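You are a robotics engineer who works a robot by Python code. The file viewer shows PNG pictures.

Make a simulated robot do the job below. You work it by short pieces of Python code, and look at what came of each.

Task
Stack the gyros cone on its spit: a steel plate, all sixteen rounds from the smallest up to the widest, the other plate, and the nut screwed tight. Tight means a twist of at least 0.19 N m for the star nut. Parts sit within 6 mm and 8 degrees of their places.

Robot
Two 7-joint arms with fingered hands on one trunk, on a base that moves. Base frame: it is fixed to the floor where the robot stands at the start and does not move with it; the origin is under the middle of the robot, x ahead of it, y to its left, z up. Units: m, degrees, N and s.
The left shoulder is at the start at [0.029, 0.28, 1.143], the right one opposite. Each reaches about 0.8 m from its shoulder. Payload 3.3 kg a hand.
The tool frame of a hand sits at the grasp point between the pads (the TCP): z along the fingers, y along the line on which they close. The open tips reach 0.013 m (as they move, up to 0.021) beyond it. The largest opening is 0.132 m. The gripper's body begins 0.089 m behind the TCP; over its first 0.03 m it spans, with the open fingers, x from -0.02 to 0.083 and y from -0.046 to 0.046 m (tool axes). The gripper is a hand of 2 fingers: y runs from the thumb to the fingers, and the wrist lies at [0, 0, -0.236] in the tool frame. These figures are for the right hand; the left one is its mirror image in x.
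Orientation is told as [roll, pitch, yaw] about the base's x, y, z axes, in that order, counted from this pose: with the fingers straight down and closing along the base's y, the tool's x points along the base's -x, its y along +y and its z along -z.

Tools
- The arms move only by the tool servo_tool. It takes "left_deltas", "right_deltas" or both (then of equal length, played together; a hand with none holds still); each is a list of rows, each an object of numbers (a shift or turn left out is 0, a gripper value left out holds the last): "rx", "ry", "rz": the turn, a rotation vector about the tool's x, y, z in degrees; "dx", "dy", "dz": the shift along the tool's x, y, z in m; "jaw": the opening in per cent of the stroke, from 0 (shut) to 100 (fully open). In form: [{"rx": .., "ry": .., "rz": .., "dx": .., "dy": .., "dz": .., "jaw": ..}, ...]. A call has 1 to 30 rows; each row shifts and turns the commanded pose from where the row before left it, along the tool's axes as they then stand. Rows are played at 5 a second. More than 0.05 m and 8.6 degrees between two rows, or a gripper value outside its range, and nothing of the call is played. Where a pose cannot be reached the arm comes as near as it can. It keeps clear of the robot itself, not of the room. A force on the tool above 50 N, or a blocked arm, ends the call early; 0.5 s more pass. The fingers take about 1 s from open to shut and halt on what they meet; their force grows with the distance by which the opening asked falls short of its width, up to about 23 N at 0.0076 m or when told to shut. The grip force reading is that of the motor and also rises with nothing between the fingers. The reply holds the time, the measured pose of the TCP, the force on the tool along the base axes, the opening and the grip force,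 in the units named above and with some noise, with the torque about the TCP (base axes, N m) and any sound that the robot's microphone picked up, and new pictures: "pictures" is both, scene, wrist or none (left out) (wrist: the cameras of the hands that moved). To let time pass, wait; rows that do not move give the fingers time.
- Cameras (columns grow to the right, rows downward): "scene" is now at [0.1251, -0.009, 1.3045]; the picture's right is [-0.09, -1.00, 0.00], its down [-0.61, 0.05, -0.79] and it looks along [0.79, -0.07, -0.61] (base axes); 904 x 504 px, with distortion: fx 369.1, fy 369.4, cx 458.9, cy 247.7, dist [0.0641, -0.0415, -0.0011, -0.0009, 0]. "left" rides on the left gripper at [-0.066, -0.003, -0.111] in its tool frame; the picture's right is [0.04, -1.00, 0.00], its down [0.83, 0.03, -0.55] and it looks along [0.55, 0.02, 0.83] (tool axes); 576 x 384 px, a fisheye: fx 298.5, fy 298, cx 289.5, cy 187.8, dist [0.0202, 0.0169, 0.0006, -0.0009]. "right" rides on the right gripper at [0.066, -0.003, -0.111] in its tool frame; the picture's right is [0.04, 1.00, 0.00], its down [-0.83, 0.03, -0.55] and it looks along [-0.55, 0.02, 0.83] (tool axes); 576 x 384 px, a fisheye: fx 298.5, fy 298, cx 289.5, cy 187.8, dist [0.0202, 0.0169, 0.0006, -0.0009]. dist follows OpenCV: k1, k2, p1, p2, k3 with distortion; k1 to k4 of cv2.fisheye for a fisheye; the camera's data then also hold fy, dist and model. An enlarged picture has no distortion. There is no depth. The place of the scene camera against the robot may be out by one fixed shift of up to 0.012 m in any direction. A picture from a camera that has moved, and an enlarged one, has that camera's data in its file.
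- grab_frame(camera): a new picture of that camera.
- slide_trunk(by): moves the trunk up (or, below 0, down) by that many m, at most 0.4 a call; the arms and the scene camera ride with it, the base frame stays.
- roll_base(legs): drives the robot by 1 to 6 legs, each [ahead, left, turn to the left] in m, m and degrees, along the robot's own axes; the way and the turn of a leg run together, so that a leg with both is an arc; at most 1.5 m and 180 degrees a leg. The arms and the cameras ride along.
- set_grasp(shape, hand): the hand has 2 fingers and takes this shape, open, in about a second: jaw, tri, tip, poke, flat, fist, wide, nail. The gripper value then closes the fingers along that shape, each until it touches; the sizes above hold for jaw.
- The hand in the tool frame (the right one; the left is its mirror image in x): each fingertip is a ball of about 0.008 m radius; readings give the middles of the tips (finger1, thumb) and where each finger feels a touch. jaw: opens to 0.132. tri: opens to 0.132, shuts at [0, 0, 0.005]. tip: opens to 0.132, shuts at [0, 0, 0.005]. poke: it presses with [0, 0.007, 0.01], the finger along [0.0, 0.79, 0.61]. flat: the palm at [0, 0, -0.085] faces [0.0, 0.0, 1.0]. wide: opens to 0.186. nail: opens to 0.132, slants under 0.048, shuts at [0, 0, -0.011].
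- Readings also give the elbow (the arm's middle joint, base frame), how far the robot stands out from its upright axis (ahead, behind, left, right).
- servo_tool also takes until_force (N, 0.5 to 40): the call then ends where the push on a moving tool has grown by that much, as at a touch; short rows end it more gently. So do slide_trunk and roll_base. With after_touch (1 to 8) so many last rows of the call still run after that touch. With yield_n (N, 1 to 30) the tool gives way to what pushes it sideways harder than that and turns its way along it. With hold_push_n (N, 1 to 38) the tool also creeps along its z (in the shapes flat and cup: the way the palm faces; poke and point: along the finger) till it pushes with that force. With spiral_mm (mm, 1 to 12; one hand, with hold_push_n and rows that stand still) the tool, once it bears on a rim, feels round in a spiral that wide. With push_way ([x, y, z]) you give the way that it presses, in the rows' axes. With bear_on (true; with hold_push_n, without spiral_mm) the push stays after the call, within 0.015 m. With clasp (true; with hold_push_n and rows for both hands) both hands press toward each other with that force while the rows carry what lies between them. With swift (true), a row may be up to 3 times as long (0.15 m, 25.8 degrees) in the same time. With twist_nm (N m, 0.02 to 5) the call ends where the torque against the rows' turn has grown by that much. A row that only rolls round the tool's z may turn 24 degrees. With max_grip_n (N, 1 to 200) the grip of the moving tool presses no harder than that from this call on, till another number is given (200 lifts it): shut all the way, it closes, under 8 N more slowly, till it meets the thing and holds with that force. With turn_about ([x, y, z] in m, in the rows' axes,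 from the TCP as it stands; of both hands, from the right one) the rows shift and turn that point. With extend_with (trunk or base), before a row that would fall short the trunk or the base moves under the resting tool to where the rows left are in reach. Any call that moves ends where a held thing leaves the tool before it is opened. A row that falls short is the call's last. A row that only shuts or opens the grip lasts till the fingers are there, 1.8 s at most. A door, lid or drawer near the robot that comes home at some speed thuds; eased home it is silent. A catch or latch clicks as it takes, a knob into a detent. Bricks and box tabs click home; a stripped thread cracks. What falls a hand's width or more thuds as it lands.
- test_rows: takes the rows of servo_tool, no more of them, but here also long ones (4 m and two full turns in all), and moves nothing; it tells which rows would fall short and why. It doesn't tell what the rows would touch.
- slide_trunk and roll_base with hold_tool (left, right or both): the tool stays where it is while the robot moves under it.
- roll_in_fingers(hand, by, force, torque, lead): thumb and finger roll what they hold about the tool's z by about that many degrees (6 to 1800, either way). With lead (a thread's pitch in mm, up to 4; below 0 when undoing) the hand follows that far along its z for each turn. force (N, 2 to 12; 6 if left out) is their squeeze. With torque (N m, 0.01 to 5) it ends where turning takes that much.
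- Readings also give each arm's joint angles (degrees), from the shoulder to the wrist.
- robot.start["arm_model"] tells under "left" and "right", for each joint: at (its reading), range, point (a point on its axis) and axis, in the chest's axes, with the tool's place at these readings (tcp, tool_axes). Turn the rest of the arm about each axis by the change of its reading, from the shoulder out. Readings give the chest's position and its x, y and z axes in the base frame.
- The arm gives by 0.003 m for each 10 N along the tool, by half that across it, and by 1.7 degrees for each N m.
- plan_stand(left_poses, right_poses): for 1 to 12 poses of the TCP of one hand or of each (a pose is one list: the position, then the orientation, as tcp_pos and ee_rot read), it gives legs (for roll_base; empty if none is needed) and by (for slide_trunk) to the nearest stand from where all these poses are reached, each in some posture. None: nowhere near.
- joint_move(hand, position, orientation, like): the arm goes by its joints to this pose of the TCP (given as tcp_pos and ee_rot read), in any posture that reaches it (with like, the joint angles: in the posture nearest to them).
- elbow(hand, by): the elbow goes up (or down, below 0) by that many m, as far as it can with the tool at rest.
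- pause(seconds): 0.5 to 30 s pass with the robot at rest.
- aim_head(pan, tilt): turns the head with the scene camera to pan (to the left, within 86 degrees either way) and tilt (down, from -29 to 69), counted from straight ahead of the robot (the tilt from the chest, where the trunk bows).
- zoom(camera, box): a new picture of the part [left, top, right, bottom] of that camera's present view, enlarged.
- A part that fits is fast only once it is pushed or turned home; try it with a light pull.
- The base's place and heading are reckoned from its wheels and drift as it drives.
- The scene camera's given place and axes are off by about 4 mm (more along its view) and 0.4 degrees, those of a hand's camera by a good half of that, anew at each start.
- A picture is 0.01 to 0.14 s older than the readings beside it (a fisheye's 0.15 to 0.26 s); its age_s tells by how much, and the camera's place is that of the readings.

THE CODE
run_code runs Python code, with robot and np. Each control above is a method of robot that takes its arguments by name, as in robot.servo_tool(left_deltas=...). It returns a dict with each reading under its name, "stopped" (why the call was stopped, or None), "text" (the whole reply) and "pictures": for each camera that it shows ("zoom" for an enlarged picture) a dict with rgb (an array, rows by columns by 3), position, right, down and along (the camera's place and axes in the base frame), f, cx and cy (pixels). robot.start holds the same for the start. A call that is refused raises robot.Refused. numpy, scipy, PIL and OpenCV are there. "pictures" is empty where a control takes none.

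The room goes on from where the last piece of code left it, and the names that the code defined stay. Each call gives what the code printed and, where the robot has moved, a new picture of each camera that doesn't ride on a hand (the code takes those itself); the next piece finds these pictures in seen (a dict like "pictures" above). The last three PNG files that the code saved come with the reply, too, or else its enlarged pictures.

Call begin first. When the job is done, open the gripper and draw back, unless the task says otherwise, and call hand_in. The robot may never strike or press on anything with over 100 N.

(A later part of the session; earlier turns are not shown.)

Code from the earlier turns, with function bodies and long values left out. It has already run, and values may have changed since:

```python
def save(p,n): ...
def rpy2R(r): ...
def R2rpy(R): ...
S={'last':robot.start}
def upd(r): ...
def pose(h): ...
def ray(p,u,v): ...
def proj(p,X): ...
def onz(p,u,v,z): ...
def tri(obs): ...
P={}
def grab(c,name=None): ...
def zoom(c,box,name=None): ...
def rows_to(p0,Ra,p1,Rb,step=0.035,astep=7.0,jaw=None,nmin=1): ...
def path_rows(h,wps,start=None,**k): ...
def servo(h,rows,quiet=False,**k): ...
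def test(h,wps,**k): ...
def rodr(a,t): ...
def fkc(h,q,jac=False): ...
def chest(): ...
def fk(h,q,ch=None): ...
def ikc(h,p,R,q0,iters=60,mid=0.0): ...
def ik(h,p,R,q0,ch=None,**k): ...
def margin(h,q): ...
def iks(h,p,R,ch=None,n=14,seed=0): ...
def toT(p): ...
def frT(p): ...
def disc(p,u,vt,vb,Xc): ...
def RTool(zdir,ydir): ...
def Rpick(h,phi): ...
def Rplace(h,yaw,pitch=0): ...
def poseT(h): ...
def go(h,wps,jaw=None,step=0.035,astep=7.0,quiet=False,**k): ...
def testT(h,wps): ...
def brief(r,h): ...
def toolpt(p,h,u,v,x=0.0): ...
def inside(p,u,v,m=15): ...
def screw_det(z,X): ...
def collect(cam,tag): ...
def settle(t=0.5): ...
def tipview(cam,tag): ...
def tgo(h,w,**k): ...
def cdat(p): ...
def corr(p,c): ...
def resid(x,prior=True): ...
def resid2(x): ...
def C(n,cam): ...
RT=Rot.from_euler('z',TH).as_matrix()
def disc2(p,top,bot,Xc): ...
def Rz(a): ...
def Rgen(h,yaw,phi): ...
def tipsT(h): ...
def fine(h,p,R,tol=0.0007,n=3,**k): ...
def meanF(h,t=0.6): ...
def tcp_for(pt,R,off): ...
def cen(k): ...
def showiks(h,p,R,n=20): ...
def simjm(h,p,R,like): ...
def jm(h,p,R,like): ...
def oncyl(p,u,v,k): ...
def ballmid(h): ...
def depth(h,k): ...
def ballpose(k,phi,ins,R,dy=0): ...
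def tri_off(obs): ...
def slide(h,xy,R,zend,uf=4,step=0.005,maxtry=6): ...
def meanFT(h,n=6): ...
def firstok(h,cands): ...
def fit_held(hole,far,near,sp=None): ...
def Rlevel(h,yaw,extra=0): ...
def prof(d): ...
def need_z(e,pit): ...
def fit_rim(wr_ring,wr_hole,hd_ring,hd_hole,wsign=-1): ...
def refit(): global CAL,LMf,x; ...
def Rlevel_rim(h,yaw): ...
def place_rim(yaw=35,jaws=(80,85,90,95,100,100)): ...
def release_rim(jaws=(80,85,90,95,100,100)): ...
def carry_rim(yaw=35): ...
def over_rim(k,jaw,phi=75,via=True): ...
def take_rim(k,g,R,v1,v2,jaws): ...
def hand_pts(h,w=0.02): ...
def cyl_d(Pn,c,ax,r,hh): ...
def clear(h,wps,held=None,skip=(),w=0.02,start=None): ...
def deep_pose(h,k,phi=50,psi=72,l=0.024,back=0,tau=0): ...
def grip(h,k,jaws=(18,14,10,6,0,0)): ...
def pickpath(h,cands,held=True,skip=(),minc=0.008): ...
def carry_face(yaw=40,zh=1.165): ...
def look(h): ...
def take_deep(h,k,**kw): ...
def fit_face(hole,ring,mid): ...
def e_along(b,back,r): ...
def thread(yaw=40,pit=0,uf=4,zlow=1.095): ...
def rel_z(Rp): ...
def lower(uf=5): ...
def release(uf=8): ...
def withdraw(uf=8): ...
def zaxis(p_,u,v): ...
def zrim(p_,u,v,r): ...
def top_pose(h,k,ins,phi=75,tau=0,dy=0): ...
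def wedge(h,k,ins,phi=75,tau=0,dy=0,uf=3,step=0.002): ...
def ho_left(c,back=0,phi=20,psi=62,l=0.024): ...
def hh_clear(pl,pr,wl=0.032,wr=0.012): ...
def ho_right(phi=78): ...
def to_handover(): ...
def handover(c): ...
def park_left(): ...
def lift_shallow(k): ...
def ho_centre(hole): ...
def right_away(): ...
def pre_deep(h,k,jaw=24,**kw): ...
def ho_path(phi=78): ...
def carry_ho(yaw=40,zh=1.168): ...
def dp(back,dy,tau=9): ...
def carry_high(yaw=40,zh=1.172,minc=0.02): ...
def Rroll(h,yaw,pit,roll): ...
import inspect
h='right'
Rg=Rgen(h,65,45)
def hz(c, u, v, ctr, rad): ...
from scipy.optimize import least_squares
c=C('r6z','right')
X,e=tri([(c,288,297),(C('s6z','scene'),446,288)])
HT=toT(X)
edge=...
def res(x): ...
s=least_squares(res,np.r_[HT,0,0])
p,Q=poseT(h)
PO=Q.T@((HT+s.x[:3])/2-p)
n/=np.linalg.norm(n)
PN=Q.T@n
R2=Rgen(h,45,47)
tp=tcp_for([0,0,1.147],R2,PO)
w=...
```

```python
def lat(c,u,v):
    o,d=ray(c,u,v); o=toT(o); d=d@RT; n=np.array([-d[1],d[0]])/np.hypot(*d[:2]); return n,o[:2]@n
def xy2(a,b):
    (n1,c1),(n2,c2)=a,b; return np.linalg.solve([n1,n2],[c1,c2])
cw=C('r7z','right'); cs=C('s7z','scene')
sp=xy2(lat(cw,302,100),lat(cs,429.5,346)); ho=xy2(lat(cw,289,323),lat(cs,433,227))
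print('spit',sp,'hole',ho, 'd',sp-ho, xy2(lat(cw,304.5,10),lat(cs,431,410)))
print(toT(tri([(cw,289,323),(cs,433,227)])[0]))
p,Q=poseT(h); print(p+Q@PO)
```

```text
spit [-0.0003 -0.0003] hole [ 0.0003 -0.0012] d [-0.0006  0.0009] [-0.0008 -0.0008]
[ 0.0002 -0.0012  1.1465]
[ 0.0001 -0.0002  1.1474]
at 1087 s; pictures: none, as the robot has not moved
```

```python
p,Q=poseT(h); xy=p[:2]+(sp-ho)
fine(h,np.r_[xy,1.133],R2,tol=0.0005)
xy,ok=slide(h,xy,R2,1.100,uf=3.5,step=0.003); print(xy,ok)
print(tipsT(h), meanF(h))
grab('right','r8'); zoom('right',[160,40,420,300],'r8z'); zoom('scene',[384,110,534,210],'s8z')
```

```text
right t 1088.3 T [-0.0009 -0.0023  1.1315] z [ 0.481  0.484 -0.731] y [-0.709  0.705 -0.   ] F [-0.4  0.4 -3.6] M [-0.02  0.01 -0.03] w 0.092 g 22.9 stop: None
  slide [-0.0024 -0.0006  1.1119] [-1.2 -0.4 -3.4] stop
     mean [-1.2 -0.3 -3.5]
  slide [-0.0023 -0.0012  1.1015] [-0.  -1.2 -1. ] stop
     mean [ 0.9 -2.  -0.8]
[-0.0019 -0.0022] True
[[-0.0376  0.0398  1.0976]
 [ 0.0397 -0.0366  1.0983]] [ 0.9958 -1.6279 -1.41  ]
at 1094 s; pictures: scene, r8.png, r8z.png, s8z.png
```

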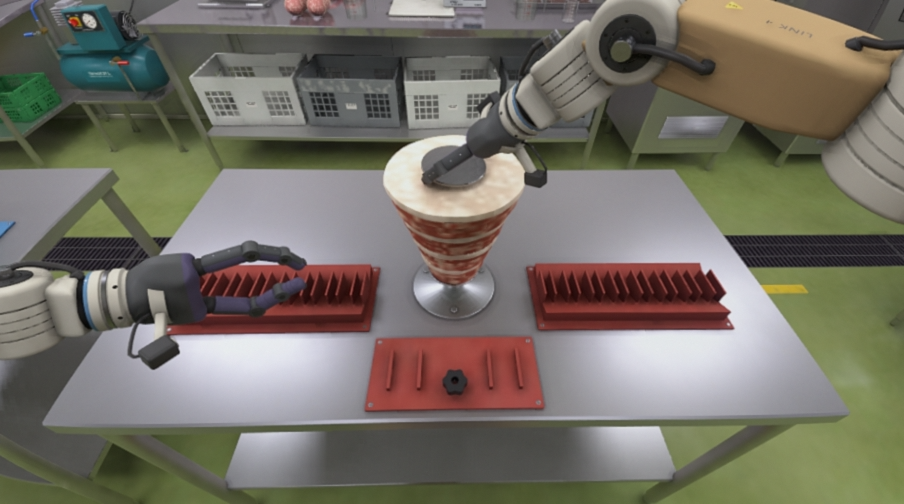

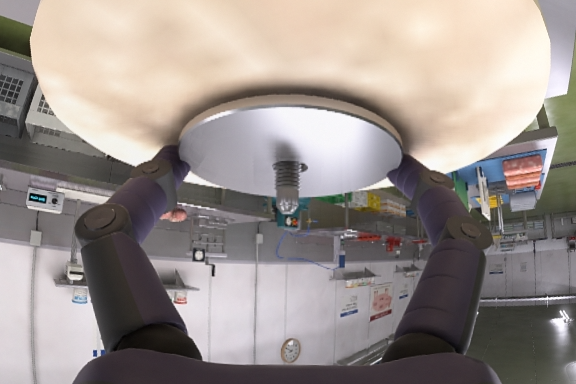

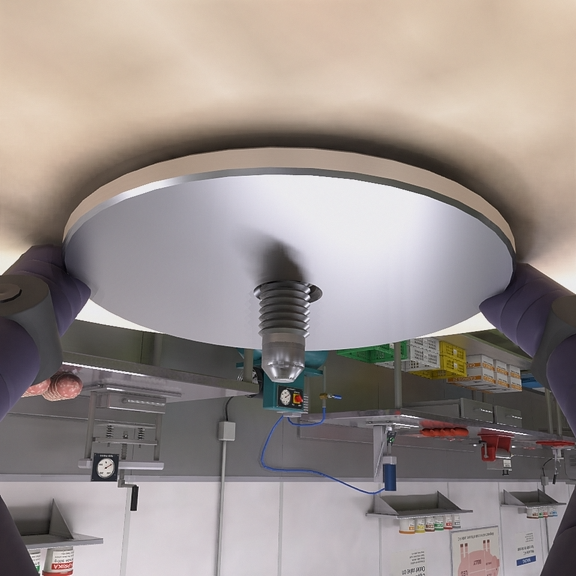

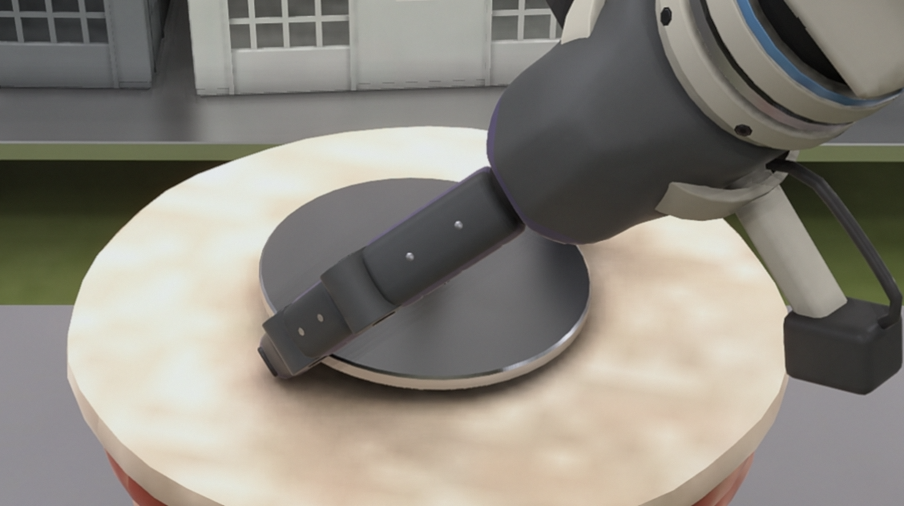

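```python
p,Q=poseT(h)
fine(h,np.r_[-0.0018,-0.0018,1.102],R2,tol=0.0005)
r=servo(h,[{'jaw':67},{},{'jaw':70},{},{'jaw':73},{},{'jaw':77},{},{'jaw':84},{}])
grab('right','r9')
p,Q=poseT(h)
tgo(h,[(p+[0,0,0.012],None),(p+[-0.02,-0.02,0.045],None),(p+[-0.06,-0.06,0.06],None)],step=0.015)
settle(0.5)
zoom('right',[160,0,420,260],'r9z'); zoom('scene',[384,120,534,220],'s9z')
```

```text
right t 1096.5 T [-0.0009 -0.0005  1.1023] z [ 0.486  0.479 -0.731] y [-0.706  0.708 -0.005] F [-1.   2.3 -2.5] M [-0.    0.07 -0.01] w 0.0916 g 22.7 stop: None
right t 1098.9 T [-0.0013 -0.0028  1.1021] z [ 0.487  0.478 -0.731] y [-0.705  0.709 -0.006] F [-0.4 -0.2  0.7] M [-0.01  0.05  0.03] w 0.1114 g 0.0 stop: None
right t 1101.0 T [-0.0597 -0.0644  1.1632] z [ 0.488  0.478 -0.73 ] y [-0.705  0.709 -0.006] F [-1.  -0.5  1. ] M [ 0.01 -0.    0.01] w 0.1113 g 0.0 stop: None
at 1101 s; pictures: scene, r9.png, r9z.png, s9z.png
```

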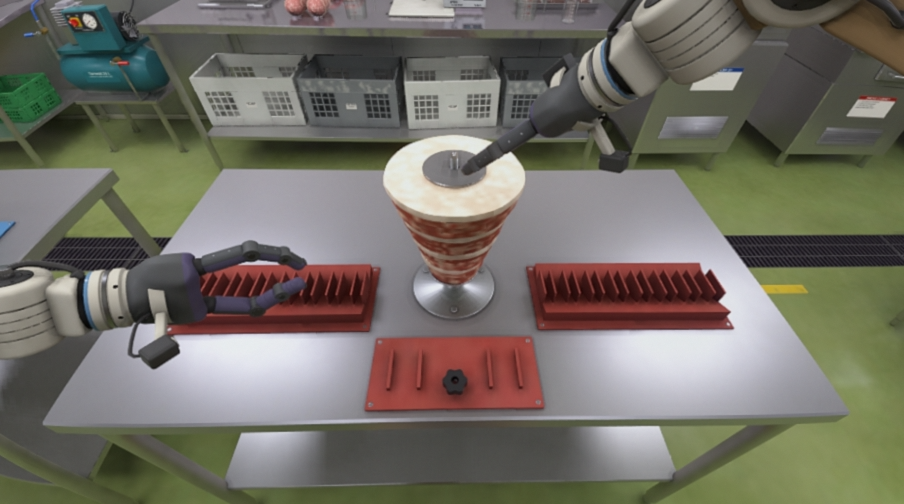

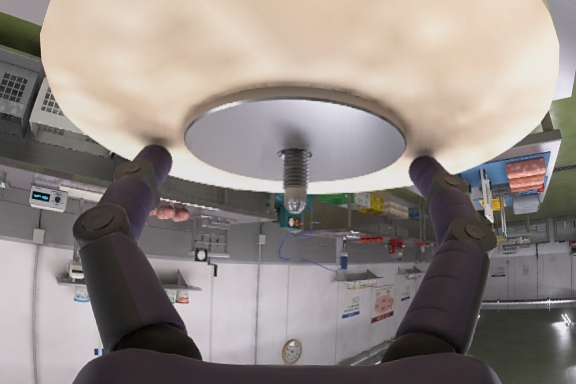

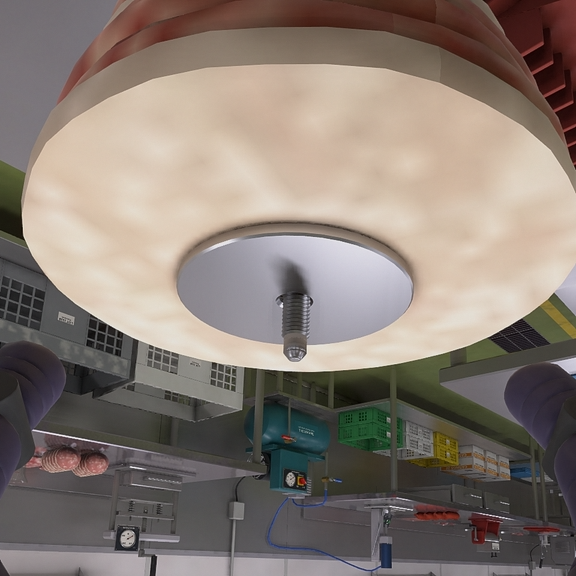

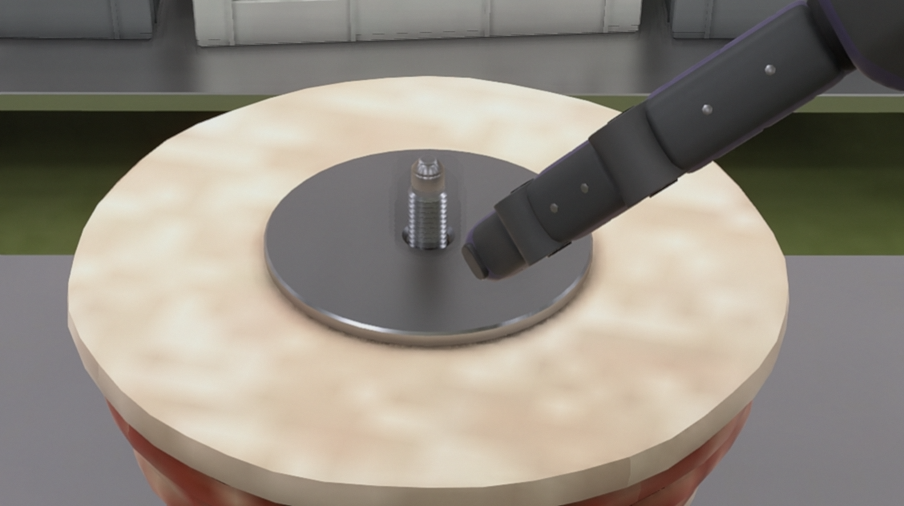

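```python
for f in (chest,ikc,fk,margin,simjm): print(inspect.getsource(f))
print(robot.start['arm_model']['right'])
for hh in ('right','left'):
    poses=[[float(x) for x in np.r_[frT([0,0,z]),R2rpy(Rgen(hh,yaw,90))]] for z in (1.115,1.17) for yaw in (0,60,120)]
    try: print(hh,robot.plan_stand(**{hh+'_poses':poses})['text'][:600])
    except Exception as e: print(e)
print(robot.start['text'][:3000] if 'text' in robot.start else robot.start.keys())
```

```text
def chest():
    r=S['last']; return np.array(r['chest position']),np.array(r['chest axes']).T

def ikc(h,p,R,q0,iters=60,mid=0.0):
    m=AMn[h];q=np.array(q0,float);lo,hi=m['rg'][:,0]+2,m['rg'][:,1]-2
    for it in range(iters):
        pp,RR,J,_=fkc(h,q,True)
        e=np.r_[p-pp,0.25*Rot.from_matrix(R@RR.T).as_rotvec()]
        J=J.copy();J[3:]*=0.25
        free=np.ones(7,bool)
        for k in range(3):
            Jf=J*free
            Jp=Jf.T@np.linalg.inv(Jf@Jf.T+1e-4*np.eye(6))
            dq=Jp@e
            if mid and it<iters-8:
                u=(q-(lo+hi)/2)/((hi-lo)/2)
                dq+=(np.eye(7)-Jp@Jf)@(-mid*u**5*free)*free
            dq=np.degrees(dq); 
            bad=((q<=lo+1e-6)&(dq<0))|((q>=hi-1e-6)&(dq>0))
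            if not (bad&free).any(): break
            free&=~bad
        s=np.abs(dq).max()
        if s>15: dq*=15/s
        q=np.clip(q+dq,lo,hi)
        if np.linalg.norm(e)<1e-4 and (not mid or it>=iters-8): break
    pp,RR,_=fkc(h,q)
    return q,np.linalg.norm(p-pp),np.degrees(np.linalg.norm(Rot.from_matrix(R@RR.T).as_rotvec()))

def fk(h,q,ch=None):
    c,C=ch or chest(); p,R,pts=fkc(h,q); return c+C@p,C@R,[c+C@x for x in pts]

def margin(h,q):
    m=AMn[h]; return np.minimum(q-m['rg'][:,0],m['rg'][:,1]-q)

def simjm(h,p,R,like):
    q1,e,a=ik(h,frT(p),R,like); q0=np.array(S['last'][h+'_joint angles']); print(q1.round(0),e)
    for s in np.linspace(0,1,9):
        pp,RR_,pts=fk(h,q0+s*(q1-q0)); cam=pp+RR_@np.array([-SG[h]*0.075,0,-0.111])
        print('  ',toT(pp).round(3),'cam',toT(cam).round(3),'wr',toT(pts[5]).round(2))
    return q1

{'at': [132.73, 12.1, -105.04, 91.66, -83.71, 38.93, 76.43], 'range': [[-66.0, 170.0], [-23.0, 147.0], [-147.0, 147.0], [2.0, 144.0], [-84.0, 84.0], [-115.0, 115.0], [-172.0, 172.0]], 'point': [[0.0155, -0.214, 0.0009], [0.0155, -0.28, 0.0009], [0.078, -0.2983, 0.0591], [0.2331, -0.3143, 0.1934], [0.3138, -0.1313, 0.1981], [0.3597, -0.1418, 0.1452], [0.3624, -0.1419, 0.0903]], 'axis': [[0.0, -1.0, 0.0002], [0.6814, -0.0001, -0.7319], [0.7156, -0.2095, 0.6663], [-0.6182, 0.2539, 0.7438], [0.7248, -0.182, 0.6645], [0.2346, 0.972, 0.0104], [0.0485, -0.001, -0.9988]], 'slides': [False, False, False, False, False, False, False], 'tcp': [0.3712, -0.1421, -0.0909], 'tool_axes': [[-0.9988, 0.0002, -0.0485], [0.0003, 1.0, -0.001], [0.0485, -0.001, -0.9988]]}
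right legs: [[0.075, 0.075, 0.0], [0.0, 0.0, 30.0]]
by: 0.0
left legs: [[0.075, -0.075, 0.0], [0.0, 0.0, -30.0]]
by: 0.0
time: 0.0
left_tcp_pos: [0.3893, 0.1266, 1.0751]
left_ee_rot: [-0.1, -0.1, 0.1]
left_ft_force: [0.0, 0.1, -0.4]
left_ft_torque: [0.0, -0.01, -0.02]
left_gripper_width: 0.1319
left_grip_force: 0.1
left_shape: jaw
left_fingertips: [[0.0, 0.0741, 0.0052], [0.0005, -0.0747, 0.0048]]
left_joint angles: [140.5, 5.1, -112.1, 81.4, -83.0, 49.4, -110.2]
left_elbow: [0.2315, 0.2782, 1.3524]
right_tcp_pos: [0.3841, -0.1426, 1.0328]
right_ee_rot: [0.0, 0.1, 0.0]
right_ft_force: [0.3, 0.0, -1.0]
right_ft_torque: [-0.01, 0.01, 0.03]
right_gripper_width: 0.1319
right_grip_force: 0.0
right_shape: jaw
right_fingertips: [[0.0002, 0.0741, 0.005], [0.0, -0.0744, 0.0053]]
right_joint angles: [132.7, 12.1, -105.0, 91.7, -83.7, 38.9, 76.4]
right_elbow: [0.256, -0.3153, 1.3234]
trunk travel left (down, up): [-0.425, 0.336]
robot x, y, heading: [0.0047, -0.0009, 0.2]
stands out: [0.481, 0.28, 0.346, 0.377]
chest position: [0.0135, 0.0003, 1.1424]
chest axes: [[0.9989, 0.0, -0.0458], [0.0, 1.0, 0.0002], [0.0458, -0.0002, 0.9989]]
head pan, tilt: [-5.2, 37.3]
at 1101 s; pictures: scene
```

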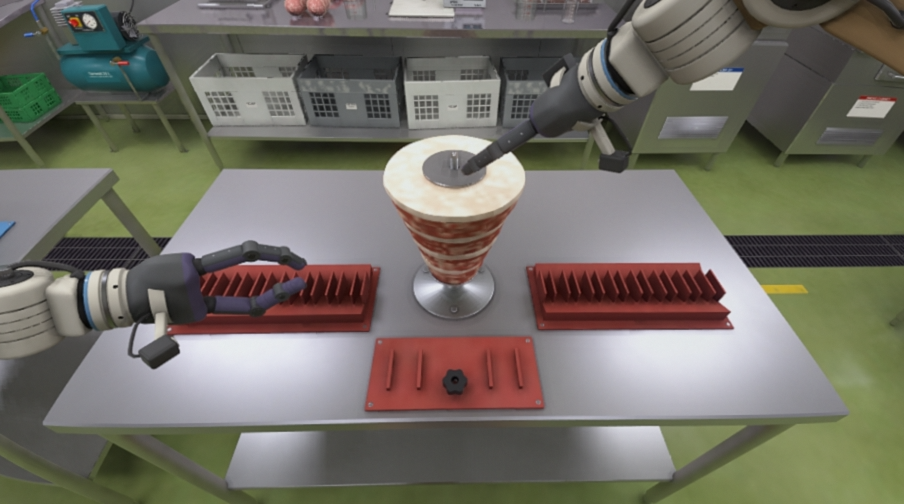

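```python
p,Q=poseT(h)
tgo(h,[([-0.15,-0.15,1.15],R2),([-0.2,-0.2,1.08],Rgen(h,45,50))])
c0,C0=chest()
def chs(dx,dy,dth,dz): return (c0+RT@np.array([dx,dy,dz]), Rz(dth)@C0)
for dx,dy,dth,dz in [(0.04,0,0,0.2),(0.04,0.15,0,0.2),(0.04,0.28,0,0.0),(0.04,0.28,0,0.1),(0.04,0.28,0,0.2),(0.0,0.28,0,0.15),(0.02,0.2,15,0.1),(0.02,0.2,15,0.2),(0.0,0.2,20,0.15),(0,0.15,30,0.15),(0,0.2,30,0.15),(-0.03,0.2,30,0.15),(-0.03,0.2,45,0.15),(-0.05,0.1,60,0.15)]:
    ch=chs(dx,dy,dth,dz); out=[]
    for z in (1.11,1.16):
        qs=iks(h,frT([0,0,z]),Rgen(h,45,90),ch=ch,n=8)
        out.append([(q.round(0).tolist(),int(margin(h,q)[:6].min())) for q in qs[:2]])
    print(dx,dy,dth,dz,out)
r=upd(robot.aim_head(pan=0,tilt=69)); save(r['pictures']['scene'],'down.png'); P['down']=r['pictures']['scene']
```

```text
right t 1103.9 T [-0.1991 -0.1965  1.0777] z [ 0.457  0.454 -0.765] y [-0.706  0.708 -0.001] F [-0.  -0.1 -0.1] M [-0.01  0.    0.  ] w 0.1113 g 0.0 stop: None
0.04 0 0 0.2 [[], []]
0.04 0.15 0 0.2 [[], []]
0.04 0.28 0 0.0 [[], []]
0.04 0.28 0 0.1 [[], []]
0.04 0.28 0 0.2 [[], []]
0.0 0.28 0 0.15 [[], []]
0.02 0.2 15 0.1 [[([108.0, 19.0, -130.0, 48.0, -75.0, 35.0, -3.0], 9)], [([115.0, 15.0, -139.0, 47.0, -75.0, 46.0, -4.0], 7)]]
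0.02 0.2 15 0.2 [[([92.0, 19.0, -120.0, 39.0, -72.0, 23.0, -7.0], 12)], [([101.0, 20.0, -124.0, 46.0, -74.0, 28.0, -4.0], 10)]]
0.0 0.2 20 0.15 [[([101.0, 27.0, -123.0, 48.0, -75.0, 26.0, -4.0], 9)], [([109.0, 26.0, -130.0, 50.0, -76.0, 33.0, -4.0], 7)]]
0 0.15 30 0.15 [[([105.0, 43.0, -120.0, 71.0, -75.0, 16.0, 11.0], 9), ([-61.0, 145.0, 27.0, 79.0, -49.0, 30.0, 26.0], 2)], [([115.0, 42.0, -126.0, 72.0, -77.0, 23.0, 11.0], 6), ([-55.0, 145.0, 29.0, 79.0, -56.0, 34.0, 23.0], 2)]]
0 0.2 30 0.15 [[([106.0, 51.0, -120.0, 73.0, -76.0, 14.0, 5.0], 7), ([-57.0, 139.0, 22.0, 82.0, -47.0, 30.0, 22.0], 7)], [([-50.0, 140.0, 22.0, 82.0, -54.0, 34.0, 19.0], 7), ([116.0, 49.0, -126.0, 74.0, -79.0, 20.0, 5.0], 4)]]
-0.03 0.2 30 0.15 [[([103.0, 44.0, -121.0, 57.0, -76.0, 19.0, -3.0], 7), ([-62.0, 144.0, 20.0, 70.0, -44.0, 37.0, 20.0], 3)], [([112.0, 42.0, -128.0, 58.0, -79.0, 25.0, -4.0], 4), ([-55.0, 144.0, 20.0, 70.0, -51.0, 41.0, 16.0], 2)]]
-0.03 0.2 45 0.15 [[([-34.0, 121.0, -2.0, 91.0, -49.0, 25.0, 18.0], 26), ([120.0, 77.0, -128.0, 82.0, -82.0, 8.0, 3.0], 2)], [([120.0, 17.0, 112.0, 90.0, 59.0, 28.0, 69.0], 25), ([-25.0, 124.0, -5.0, 91.0, -54.0, 30.0, 17.0], 22)]]
-0.05 0.1 60 0.15 [[([-11.0, 116.0, -24.0, 98.0, -51.0, 20.0, 26.0], 31), ([116.0, 25.0, 111.0, 97.0, 55.0, 19.0, 71.0], 28)], [([124.0, 22.0, 107.0, 99.0, 56.0, 26.0, 70.0], 28), ([-5.0, 122.0, -26.0, 99.0, -54.0, 27.0, 26.0], 25)]]
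at 1105 s; pictures: scene, down.png
```

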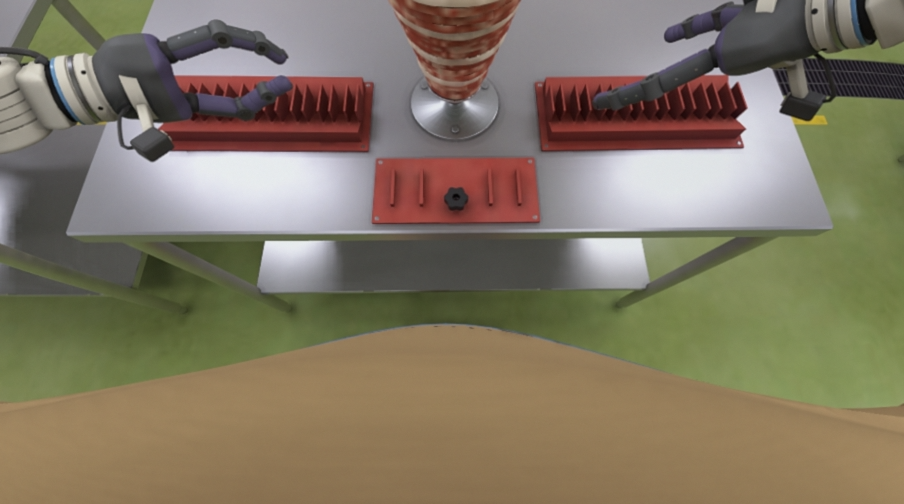

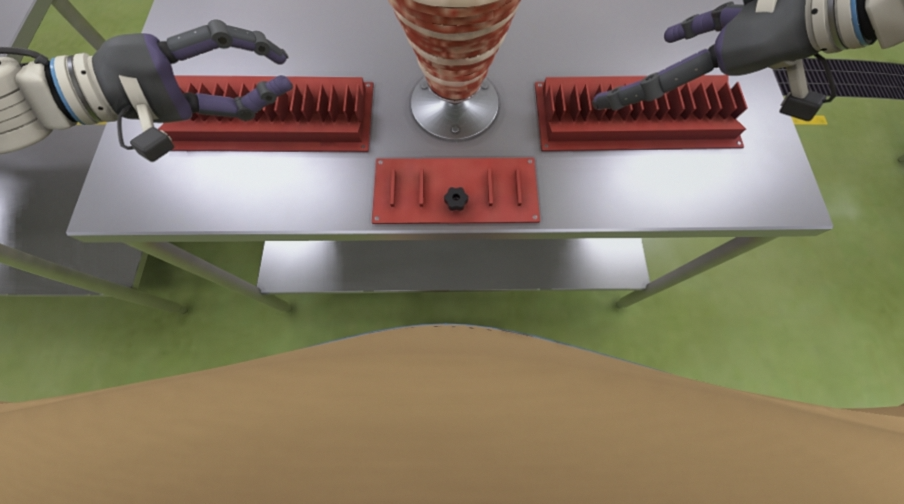

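```python
servo(h,[{'jaw':50}],quiet=True)
c=[[([-0.25,-0.24,1.03],Rgen(h,70,70)),([-0.30,-0.28,0.98],Rgen(h,100,88))],
   [([-0.25,-0.24,1.03],Rgen(h,70,70)),([-0.28,-0.22,0.98],Rgen(h,100,85))]]
w=pickpath(h,c,held=False,minc=0.02)
tgo(h,w); settle(0.5); print(S['last'][h+'_joint angles'])
grab('right','b1')
```

```text
0 [(0.16, 'stack', 0, 'hand6'), (0.167, 'table', 1, 'hand0'), (0.263, 'spit', 0, 'hand6')] 
right t 1109.1 T [-0.3022 -0.2815  0.9793] z [-0.005  0.035 -0.999] y [-0.984 -0.18  -0.002] F [0.2 0.  0.3] M [-0.01  0.   -0.01] w 0.0659 g 0.1 stop: None
[116.0, 47.8, -117.4, 130.6, -71.0, 8.1, -21.2]
at 1110 s; pictures: scene, b1.png
```

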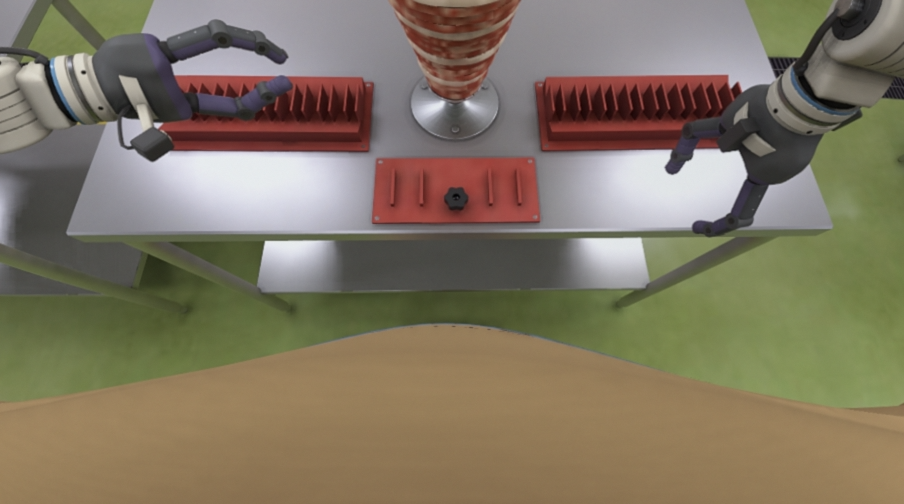

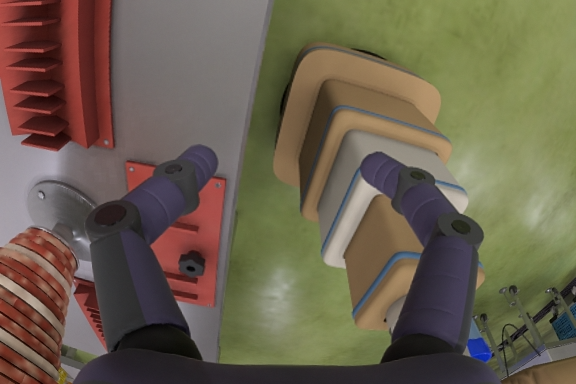

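```python
zoom('right',[230,10,490,270],'b1z')
w=[([-0.33,-0.40,0.93],Rgen(h,105,85))]
print(testT(h,w)[:100]); tgo(h,w); settle(0.5)
grab('right','b2'); zoom('right',[200,10,500,310],'b2z')
```

```text
every row is in reach
right fingertips at the last pose, as now bent (base frame): [[0.754, -0.524, 
right t 1110.9 T [-0.3309 -0.3988  0.932 ] z [-0.026  0.08  -0.996] y [-0.967 -0.256  0.005] F [ 0.4  0.8 -0.1] M [-0.02 -0.    0.03] w 0.0659 g 0.0 stop: None
at 1111 s; pictures: scene, b1z.png, b2.png, b2z.png
```

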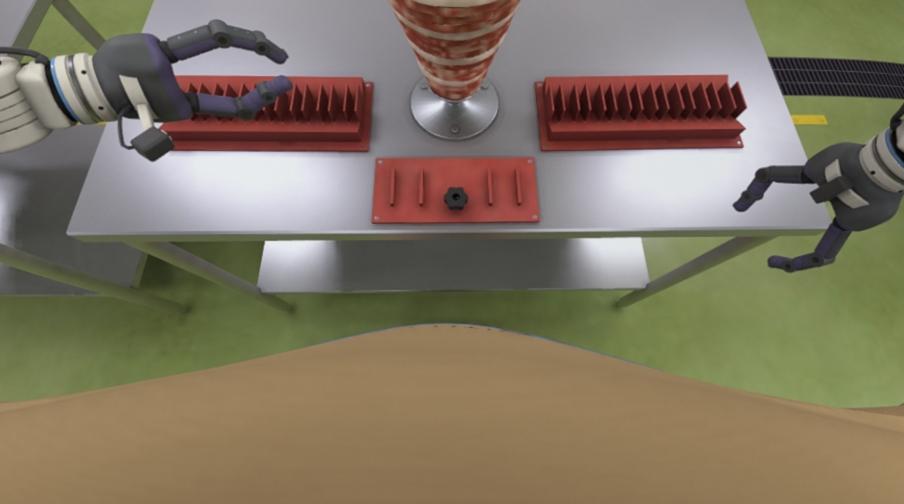

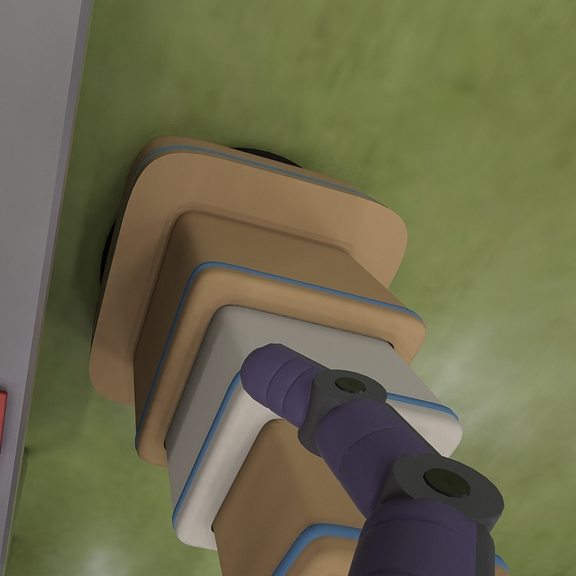

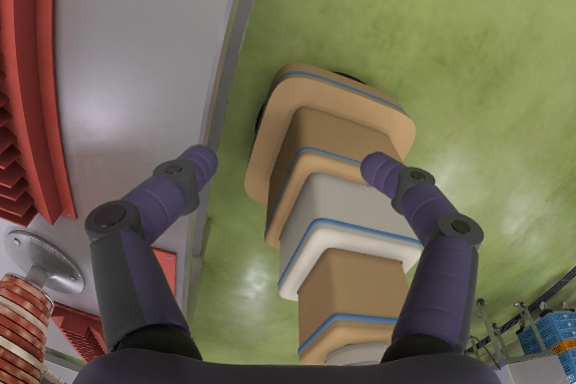

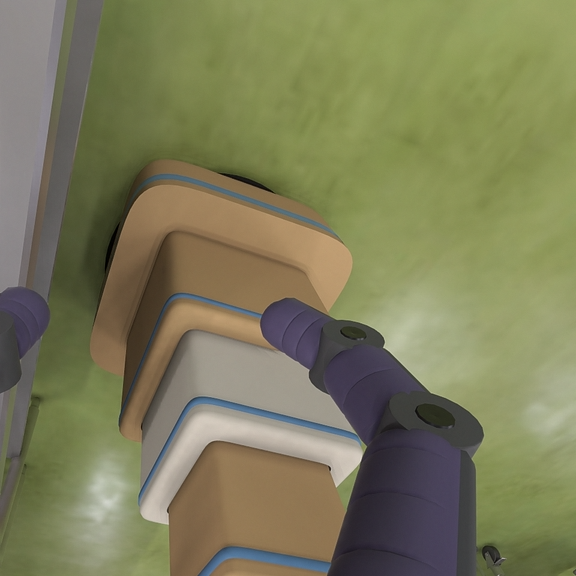

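```python
c1=C('b1z','right'); c2=C('b2z','right')
bx,by,bth=S['last']['robot x, y, heading']; B=toT([bx,by,0]); print('base centre',B,bth)
for nm,a,b in [('col1 foot FR',(187,211),(175,231)),('col1 top FR',(205,264),(178,295)),('col1 top FL',(137,445),(121,425)),('col2 top FL',(175,520),(140,500))]:
    X,e=tri([(c1,*a),(c2,*b)]); print(nm,(toT(X)-B).round(3),np.round(e,3))
for zt in (0.17,0.22,0.27):
    print(zt)
    for cc,pts in ((c1,[(91,378),(93,340),(108,270),(128,195),(145,165),(175,153),(250,167),(350,194),(395,212),(407,240)]),(c2,[(91,355),(95,320),(115,250),(135,205),(150,187),(175,184),(250,207),(330,238),(352,265)])):
        print([tuple((toT(onz(cc,u,v,zt))-B)[:2].round(3)) for u,v in pts])
print('black',[(toT(onz(c1,u,v,0.03))-B)[:2].round(3) for u,v in [(232,149),(262,150),(298,167),(113,222),(101,260)]])
print('low edge',[(toT(onz(c1,u,v,0.06))-B)[:2].round(3) for u,v in [(135,160),(150,142),(175,136),(215,143)]])
cd=C('down','scene')
print('feet',toT(onz(cd,293,310,0)),toT(onz(cd,617,306,0)),'other table',toT(onz(cd,186,312,0)))
for z in (0.15,0.2,0.25): print('shelf',toT(onz(cd,262,291,z)),toT(onz(cd,645,289,z)))
print('edge',toT(onz(cd,454,232,0.8)),toT(onz(cd,68,234,0.8)),toT(onz(cd,830,227,0.8)))
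```

```text
base centre [-0.5984  0.0142  0.    ] 24.7
col1 foot FR [ 0.149 -0.169  0.21 ] [0.001 0.001]
col1 top FR [ 0.153 -0.166  0.456] [0.001 0.001]
col1 top FL [0.166 0.136 0.466] [0.002 0.002]
col2 top FL [0.131 0.104 0.644] [0. 0.]
0.17
[(np.float64(0.24), np.float64(0.214)), (np.float64(0.253), np.float64(0.124)), (np.float64(0.254), np.float64(-0.026)), (np.float64(0.249), np.float64(-0.163)), (np.float64(0.232), np.float64(-0.215)), (np.float64(0.189), np.float64(-0.243)), (np.float64(0.061), np.float64(-0.25)), (np.float64(-0.121), np.float64(-0.248)), (np.float64(-0.212), np.float64(-0.238)), (np.float64(-0.258), np.float64(-0.199))]
[(np.float64(0.24), np.float64(0.225)), (np.float64(0.253), np.float64(0.116)), (np.float64(0.251), np.float64(-0.074)), (np.float64(0.236), np.float64(-0.181)), (np.float64(0.218), np.float64(-0.224)), (np.float64(0.173), np.float64(-0.244)), (np.float64(0.013), np.float64(-0.246)), (np.float64(-0.177), np.float64(-0.236)), (np.float64(-0.257), np.float64(-0.196))]
0.22
[(np.float64(0.244), np.float64(0.183)), (np.float64(0.256), np.float64(0.097)), (np.float64(0.257), np.float64(-0.044)), (np.float64(0.252), np.float64(-0.174)), (np.float64(0.236), np.float64(-0.223)), (np.float64(0.195), np.float64(-0.25)), (np.float64(0.075), np.float64(-0.257)), (np.float64(-0.098), np.float64(-0.254)), (np.float64(-0.183), np.float64(-0.245)), (np.float64(-0.227), np.float64(-0.208))]
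[(np.float64(0.242), np.float64(0.185)), (np.float64(0.255), np.float64(0.082)), (np.float64(0.253), np.float64(-0.098)), (np.float64(0.239), np.float64(-0.198)), (np.float64(0.222), np.float64(-0.239)), (np.float64(0.18), np.float64(-0.258)), (np.float64(0.029), np.float64(-0.26)), (np.float64(-0.15), np.float64(-0.251)), (np.float64(-0.225), np.float64(-0.212))]
0.27
[(np.float64(0.248), np.float64(0.151)), (np.float64(0.26), np.float64(0.071)), (np.float64(0.261), np.float64(-0.063)), (np.float64(0.256), np.float64(-0.185)), (np.float64(0.241), np.float64(-0.231)), (np.float64(0.202), np.float64(-0.256)), (np.float64(0.088), np.float64(-0.263)), (np.float64(-0.074), np.float64(-0.261)), (np.float64(-0.155), np.float64(-0.252)), (np.float64(-0.196), np.float64(-0.217))]
[(np.float64(0.245), np.float64(0.144)), (np.float64(0.257), np.float64(0.047)), (np.float64(0.256), np.float64(-0.122)), (np.float64(0.243), np.float64(-0.216)), (np.float64(0.226), np.float64(-0.254)), (np.float64(0.186), np.float64(-0.272)), (np.float64(0.045), np.float64(-0.274)), (np.float64(-0.123), np.float64(-0.265)), (np.float64(-0.194), np.float64(-0.229))]
black [array([ 0.067, -0.255]), array([ 0.012, -0.266]), array([-0.066, -0.253]), array([ 0.257, -0.075]), array([0.265, 0.007])]
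low edge [array([ 0.243, -0.201]), array([ 0.223, -0.236]), array([ 0.182, -0.255]), array([ 0.108, -0.26 ])]
feet [-0.2373  0.6033  0.    ] [-0.2372 -0.6066  0.    ] other table [-0.2381  0.9852  0.    ]
shelf [-0.2019  0.6494  0.15  ] [-0.2102 -0.6444  0.15  ]
shelf [-0.2148  0.6233  0.2   ] [-0.2227 -0.6181  0.2   ]
shelf [-0.2276  0.5971  0.25  ] [-0.2352 -0.5918  0.25  ]
edge [-0.2697  0.0041  0.8   ] [-0.2684  0.6436  0.8   ] [-0.2682 -0.6381  0.8   ]
at 1111 s; pictures: none, as the robot has not moved
```

```python
c0,C0=chest()
for dx,dy,dth,dz in [(-0.02,0,35,0.15),(-0.02,0,40,0.15),(-0.02,0,40,0.2),(-0.02,0.05,35,0.2),(-0.02,0.1,30,0.2),(-0.02,0.1,35,0.2),(-0.02,0.05,40,0.2)]:
    ch=chs(dx,dy,dth,dz); out=[]
    for z in (1.11,1.16):
        q,e,a=ik(h,frT([0,0,z]),Rgen(h,45,90),[105,40,-120,65,-75,16,11],ch,mid=0.3)
        out.append((q.round(0).tolist(),round(e,4),toT(fk(h,q,ch)[2][3]).round(2).tolist()))
    print(dx,dy,dth,dz,out)
for yaw in (30,90):
    for z in (0.83,0.9,1.0,1.15):
        print(yaw,z); showiks(h,[-0.221,0,z],Rgen(h,yaw,90),n=8)
Rn=Rgen(h,90,90)
w=[([-0.25,-0.2,0.96],Rn),([-0.221,0,0.90],Rn),([-0.221,0,0.8325],Rn)]
print(testT(h,w)[:200],clear(h,w,w=0.06))
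```

```text
-0.02 0 35 0.15 [([100.0, 21.0, -124.0, 46.0, -74.0, 27.0, 15.0], np.float64(0.0), [-0.17, -0.12, 1.45]), ([108.0, 20.0, -130.0, 49.0, -75.0, 34.0, 16.0], np.float64(0.0), [-0.17, -0.12, 1.48])]
-0.02 0 40 0.15 [([103.0, 34.0, -121.0, 62.0, -74.0, 20.0, 22.0], np.float64(0.0), [-0.14, -0.15, 1.45]), ([112.0, 33.0, -126.0, 63.0, -76.0, 27.0, 22.0], np.float64(0.0), [-0.15, -0.15, 1.49])]
-0.02 0 40 0.2 [([94.0, 34.0, -115.0, 57.0, -72.0, 15.0, 19.0], np.float64(0.0), [-0.14, -0.14, 1.47]), ([103.0, 34.0, -121.0, 62.0, -74.0, 20.0, 22.0], np.float64(0.0), [-0.14, -0.15, 1.5])]
-0.02 0.05 35 0.2 [([94.0, 32.0, -115.0, 54.0, -72.0, 16.0, 13.0], np.float64(0.0), [-0.15, -0.13, 1.47]), ([103.0, 33.0, -121.0, 59.0, -74.0, 21.0, 16.0], np.float64(0.0), [-0.16, -0.13, 1.5])]
-0.02 0.1 30 0.2 [([93.0, 30.0, -116.0, 49.0, -72.0, 18.0, 5.0], np.float64(0.0), [-0.17, -0.1, 1.46]), ([102.0, 30.0, -122.0, 54.0, -74.0, 23.0, 8.0], np.float64(0.0), [-0.17, -0.11, 1.5])]
-0.02 0.1 35 0.2 [([95.0, 42.0, -114.0, 63.0, -72.0, 12.0, 11.0], np.float64(0.0), [-0.15, -0.13, 1.47]), ([104.0, 42.0, -120.0, 67.0, -75.0, 17.0, 13.0], np.float64(0.0), [-0.15, -0.13, 1.5])]
-0.02 0.05 40 0.2 [([95.0, 44.0, -114.0, 67.0, -72.0, 11.0, 18.0], np.float64(0.0), [-0.13, -0.14, 1.47]), ([105.0, 44.0, -120.0, 71.0, -75.0, 16.0, 20.0], np.float64(0.0), [-0.14, -0.15, 1.51])]
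30 0.83
    [  79.  -16. -109.   52.  -71.    1.   39.] m 7.0 [-0.32 -0.16  1.2 ]
    [  28.  -19.  -36.   70.   11. -103.  -91.] m 4.0 [-0.44 -0.16  1.03]
30 0.9
    [  94.  -14. -113.   67.  -69.   13.   52.] m 9.0 [-0.31 -0.17  1.27]
30 1.0
    [ 113.  -13. -115.   76.  -66.   28.   59.] m 10.0 [-0.32 -0.18  1.36]
30 1.15
    [ 137.  -16. -121.   70.  -62.   57.   57.] m 7.0 [-0.38 -0.17  1.45]
90 0.83
    [  79.  -16. -109.   52.  -71.    1.  -21.] m 7.0 [-0.32 -0.16  1.2 ]
90 0.9
    [  94.  -14. -114.   67.  -69.   13.   -8.] m 9.0 [-0.31 -0.17  1.27]
90 1.0
    [ 113.  -13. -115.   76.  -66.   28.   -1.] m 10.0 [-0.32 -0.18  1.36]
90 1.15
    [ 137.  -16. -121.   70.  -62.   57.   -3.] m 7.0 [-0.38 -0.17  1.45]
every row is in reach
right fingertips at the last pose, as now bent (base frame): [[0.676, -0.107, 0.828], [0.751, -0.071, 0.829]] [(0.02, 'table', 2, 'hand0'), (0.047, 'stack', 2, 'hand9'), (0.149, 'spit', 1, 'hand9')]
at 1111 s; pictures: scene
```

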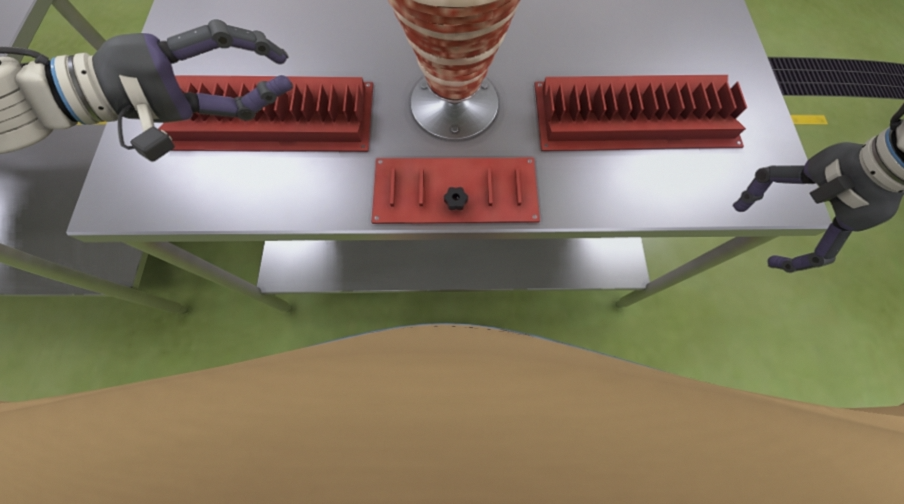

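```python
upd(robot.aim_head(pan=0,tilt=45))
w=[([-0.25,-0.2,0.96],Rn),([-0.225,-0.06,0.91],Rn),([-0.221,0,0.875],Rn)]
tgo(h,w,step=0.025,jaw=42)
fine(h,np.array([-0.221,0,0.875]),Rn); settle(0.5); print(S['last'][h+'_joint angles'])
grab('right','n1'); zoom('right',[220,40,360,180],'n1z'); zoom('scene',[395,330,515,420],'n1s')
```

```text
right t 1117.7 T [-0.221  -0.0014  0.8763] z [ 0.002  0.005 -1.   ] y [-1.    -0.001 -0.002] F [ 0.3  0.1 -1. ] M [ 0.05  0.03 -0.02] w 0.0561 g 0.1 stop: None
right t 1119.3 T [-0.2197  0.0013  0.8747] z [ 0.002 -0.    -1.   ] y [-1.     0.    -0.002] F [ 0.1 -0.6 -0.5] M [ 0.   -0.02  0.01] w 0.0561 g 0.0 stop: None
[93.0, -14.7, -117.0, 67.8, -64.8, 12.0, -6.3]
at 1120 s; pictures: scene, n1.png, n1z.png, n1s.png
```

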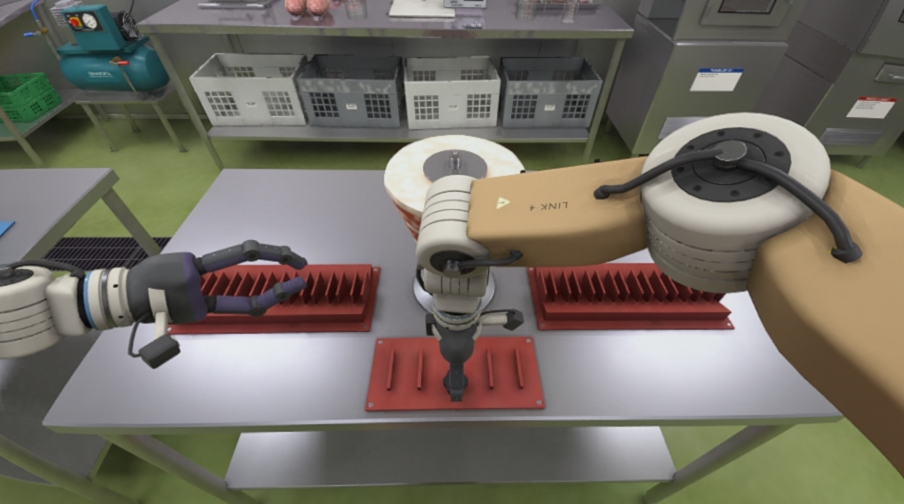

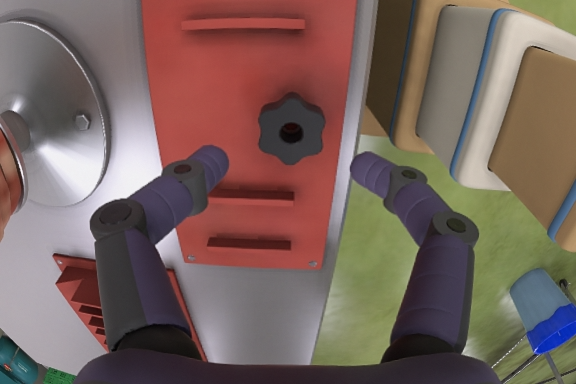

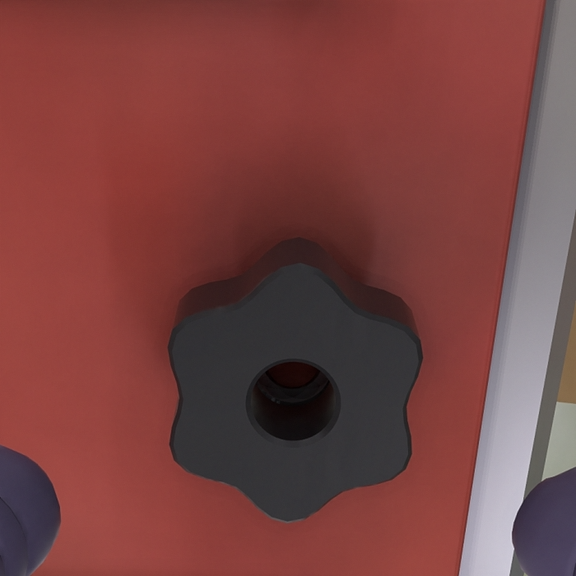

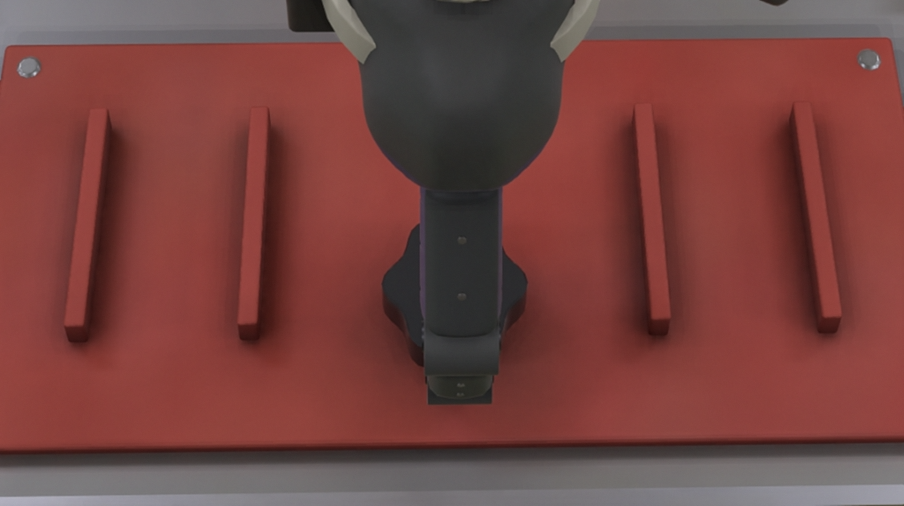

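```python
c=C('n1z','right')
X,e=tri([(c,293,403),(C('r3z','right'),273,378)]); print(toT(X),e)
X,e=tri([(c,293,403),(C('r3z','right'),273,378),(C('s1z','scene'),275,354)]); NT=toT(X); print(NT,e)
cc=toT(onz(c,293,403,NT[2])); print(cc)
for u,v in [(298,264),(418,343),(407,466),(288,521),(173,457),(171,338),(180,400),(406,404),(246,403),(341,403)]:
    q=toT(onz(c,u,v,NT[2]))-cc; print(np.hypot(*q[:2]).round(4),np.degrees(np.arctan2(q[1],q[0])).round(1))
print(tipsT(h))
```

```text
[-0.2207  0.0012  0.8334] [0.0005801336213547848, 0.0005801336213547792]
[-0.2207  0.0003  0.8339] [0.0007895421530041721, 0.0006616444592719122, 0.00045110724886680565]
[-0.2201  0.0008  0.8339]
0.0208 -89.3
0.0204 -150.3
0.0206 151.9
0.0203 90.4
0.0206 28.2
0.0204 -27.2
0.017 0.8
0.017 -178.1
0.0071 2.4
0.0072 -177.6
[[-0.2559  0.0008  0.8695]
 [-0.1837  0.0011  0.8712]]
at 1120 s; pictures: none, as the robot has not moved
```

```python
tg=np.array([-0.2204,0.0005,0.8322])
r=go(h,[(tg+[0,0,0.012],Rn)],step=0.01)
fine(h,tg+[0,0,0.012],Rn,tol=0.0005)
r=go(h,[(tg,Rn)],step=0.004,until_force=4)
fine(h,tg,Rn,tol=0.0005,until_force=4)
print(tipsT(h),ballmid(h))
zoom('right',[210,80,370,240],'n2z')
r=servo(h,[{'jaw':34},{'jaw':30},{'jaw':26},{'jaw':22},{'jaw':15},{},{}],max_grip_n=14)
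print(tipsT(h),ballmid(h),meanF(h))
p,Q=poseT(h)
r=go(h,[(p+[0,0,0.03],None)],step=0.006)
settle(0.5); print(r['text'])
zoom('right',[210,80,370,240],'n3z'); zoom('scene',[395,330,515,420],'n3s')
```

```text
right t 1121.1 T [-0.2226  0.0019  0.842 ] z [ 0.002 -0.    -1.   ] y [-1.     0.    -0.002] F [-0.3 -0.4  0.5] M [ 0.   -0.01 -0.01] w 0.0561 g 0.0 stop: None
right t 1122.8 T [-0.2215 -0.0001  0.844 ] z [-0.002 -0.003 -1.   ] y [-1.     0.     0.002] F [ 0.2 -0.1  0. ] M [-0.03  0.   -0.01] w 0.0561 g 0.0 stop: None
right t 1123.9 T [-0.2185 -0.001   0.8339] z [ 0.007  0.007 -1.   ] y [-1.    -0.01  -0.007] F [ 0.2 -0.5 -0.3] M [-0.02 -0.02 -0.02] w 0.0561 g 0.0 stop: None
right t 1125.7 T [-0.2212  0.0014  0.832 ] z [-0.002 -0.002 -1.   ] y [-1.    -0.001  0.002] F [0.7 0.  0.1] M [-0.01 -0.03 -0.03] w 0.0561 g 0.0 stop: None
[[-0.2575  0.0007  0.8268]
 [-0.1853  0.0011  0.8281]] [-0.2214  0.0009  0.8275]
right t 1128.1 T [-0.2211  0.0014  0.8321] z [ 0.    -0.002 -1.   ] y [-1.    -0.001  0.   ] F [ 0.3  0.9 -0.6] M [-0.01  0.02 -0.02] w 0.0329 g 13.9 stop: None
[[-0.2442  0.0017  0.8269]
 [-0.1971  0.0015  0.8282]] [-0.2206  0.0016  0.8275] [0.2568 0.1433 0.    ]
right t 1130.1 T [-0.222   0.002   0.8621] z [ 0.    -0.002 -1.   ] y [-1.    -0.001  0.   ] F [0.  0.8 0.2] M [-0.02  0.01 -0.01] w 0.0329 g 14.5 stop: None
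time: 1130.1
left_tcp_pos: [0.6552, 0.1054, 1.0616]
left_ee_rot: [74.8, 0.0, -129.5]
left_ft_force: [0.8, 0.5, -0.8]
left_ft_torque: [0.02, 0.01, -0.02]
left_gripper_width: 0.0175
left_grip_force: 0.1
left_shape: jaw
left_fingertips: [[0.0005, 0.0171, 0.0049], [-0.0006, -0.0178, 0.0053]]
left_joint angles: [86.7, 75.9, -115.5, 119.6, 3.8, 17.6, 68.3]
left_elbow: [0.2423, 0.3168, 1.2417]
right_tcp_pos: [0.7105, -0.0877, 0.8621]
right_ee_rot: [0.0, 0.1, 115.6]
right_ft_force: [-0.3, 0.7, 0.2]
right_ft_torque: [-0.02, 0.0, -0.01]
right_gripper_width: 0.0329
right_grip_force: 14.5
right_shape: jaw
right_fingertips: [[-0.0003, 0.0231, 0.0052], [0.0, -0.024, 0.0039]]
right_touch: [[0.0, 0.0182, 0.0048], [0.0006, -0.0189, 0.0036]]
right_joint angles: [90.8, -15.5, -117.8, 65.8, -64.3, 11.1, -7.3]
right_elbow: [0.7083, -0.2791, 1.2495]
right joints allow a turn about the tool's z of: [190.0, -40.0]
trunk travel left (down, up): [-0.543, 0.218]
robot x, y, heading: [0.3656, -0.2388, 24.7]
stands out: [0.442, 0.295, 0.627, 0.341]
chest position: [0.3713, -0.2345, 1.2598]
chest axes: [[0.91, 0.4143, -0.0152], [-0.4144, 0.9101, -0.0022], [0.0129, 0.0083, 0.9999]]
head pan, tilt: [-0.1, 45.0]
at 1131 s; pictures: scene, n2z.png, n3z.png, n3s.png
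```

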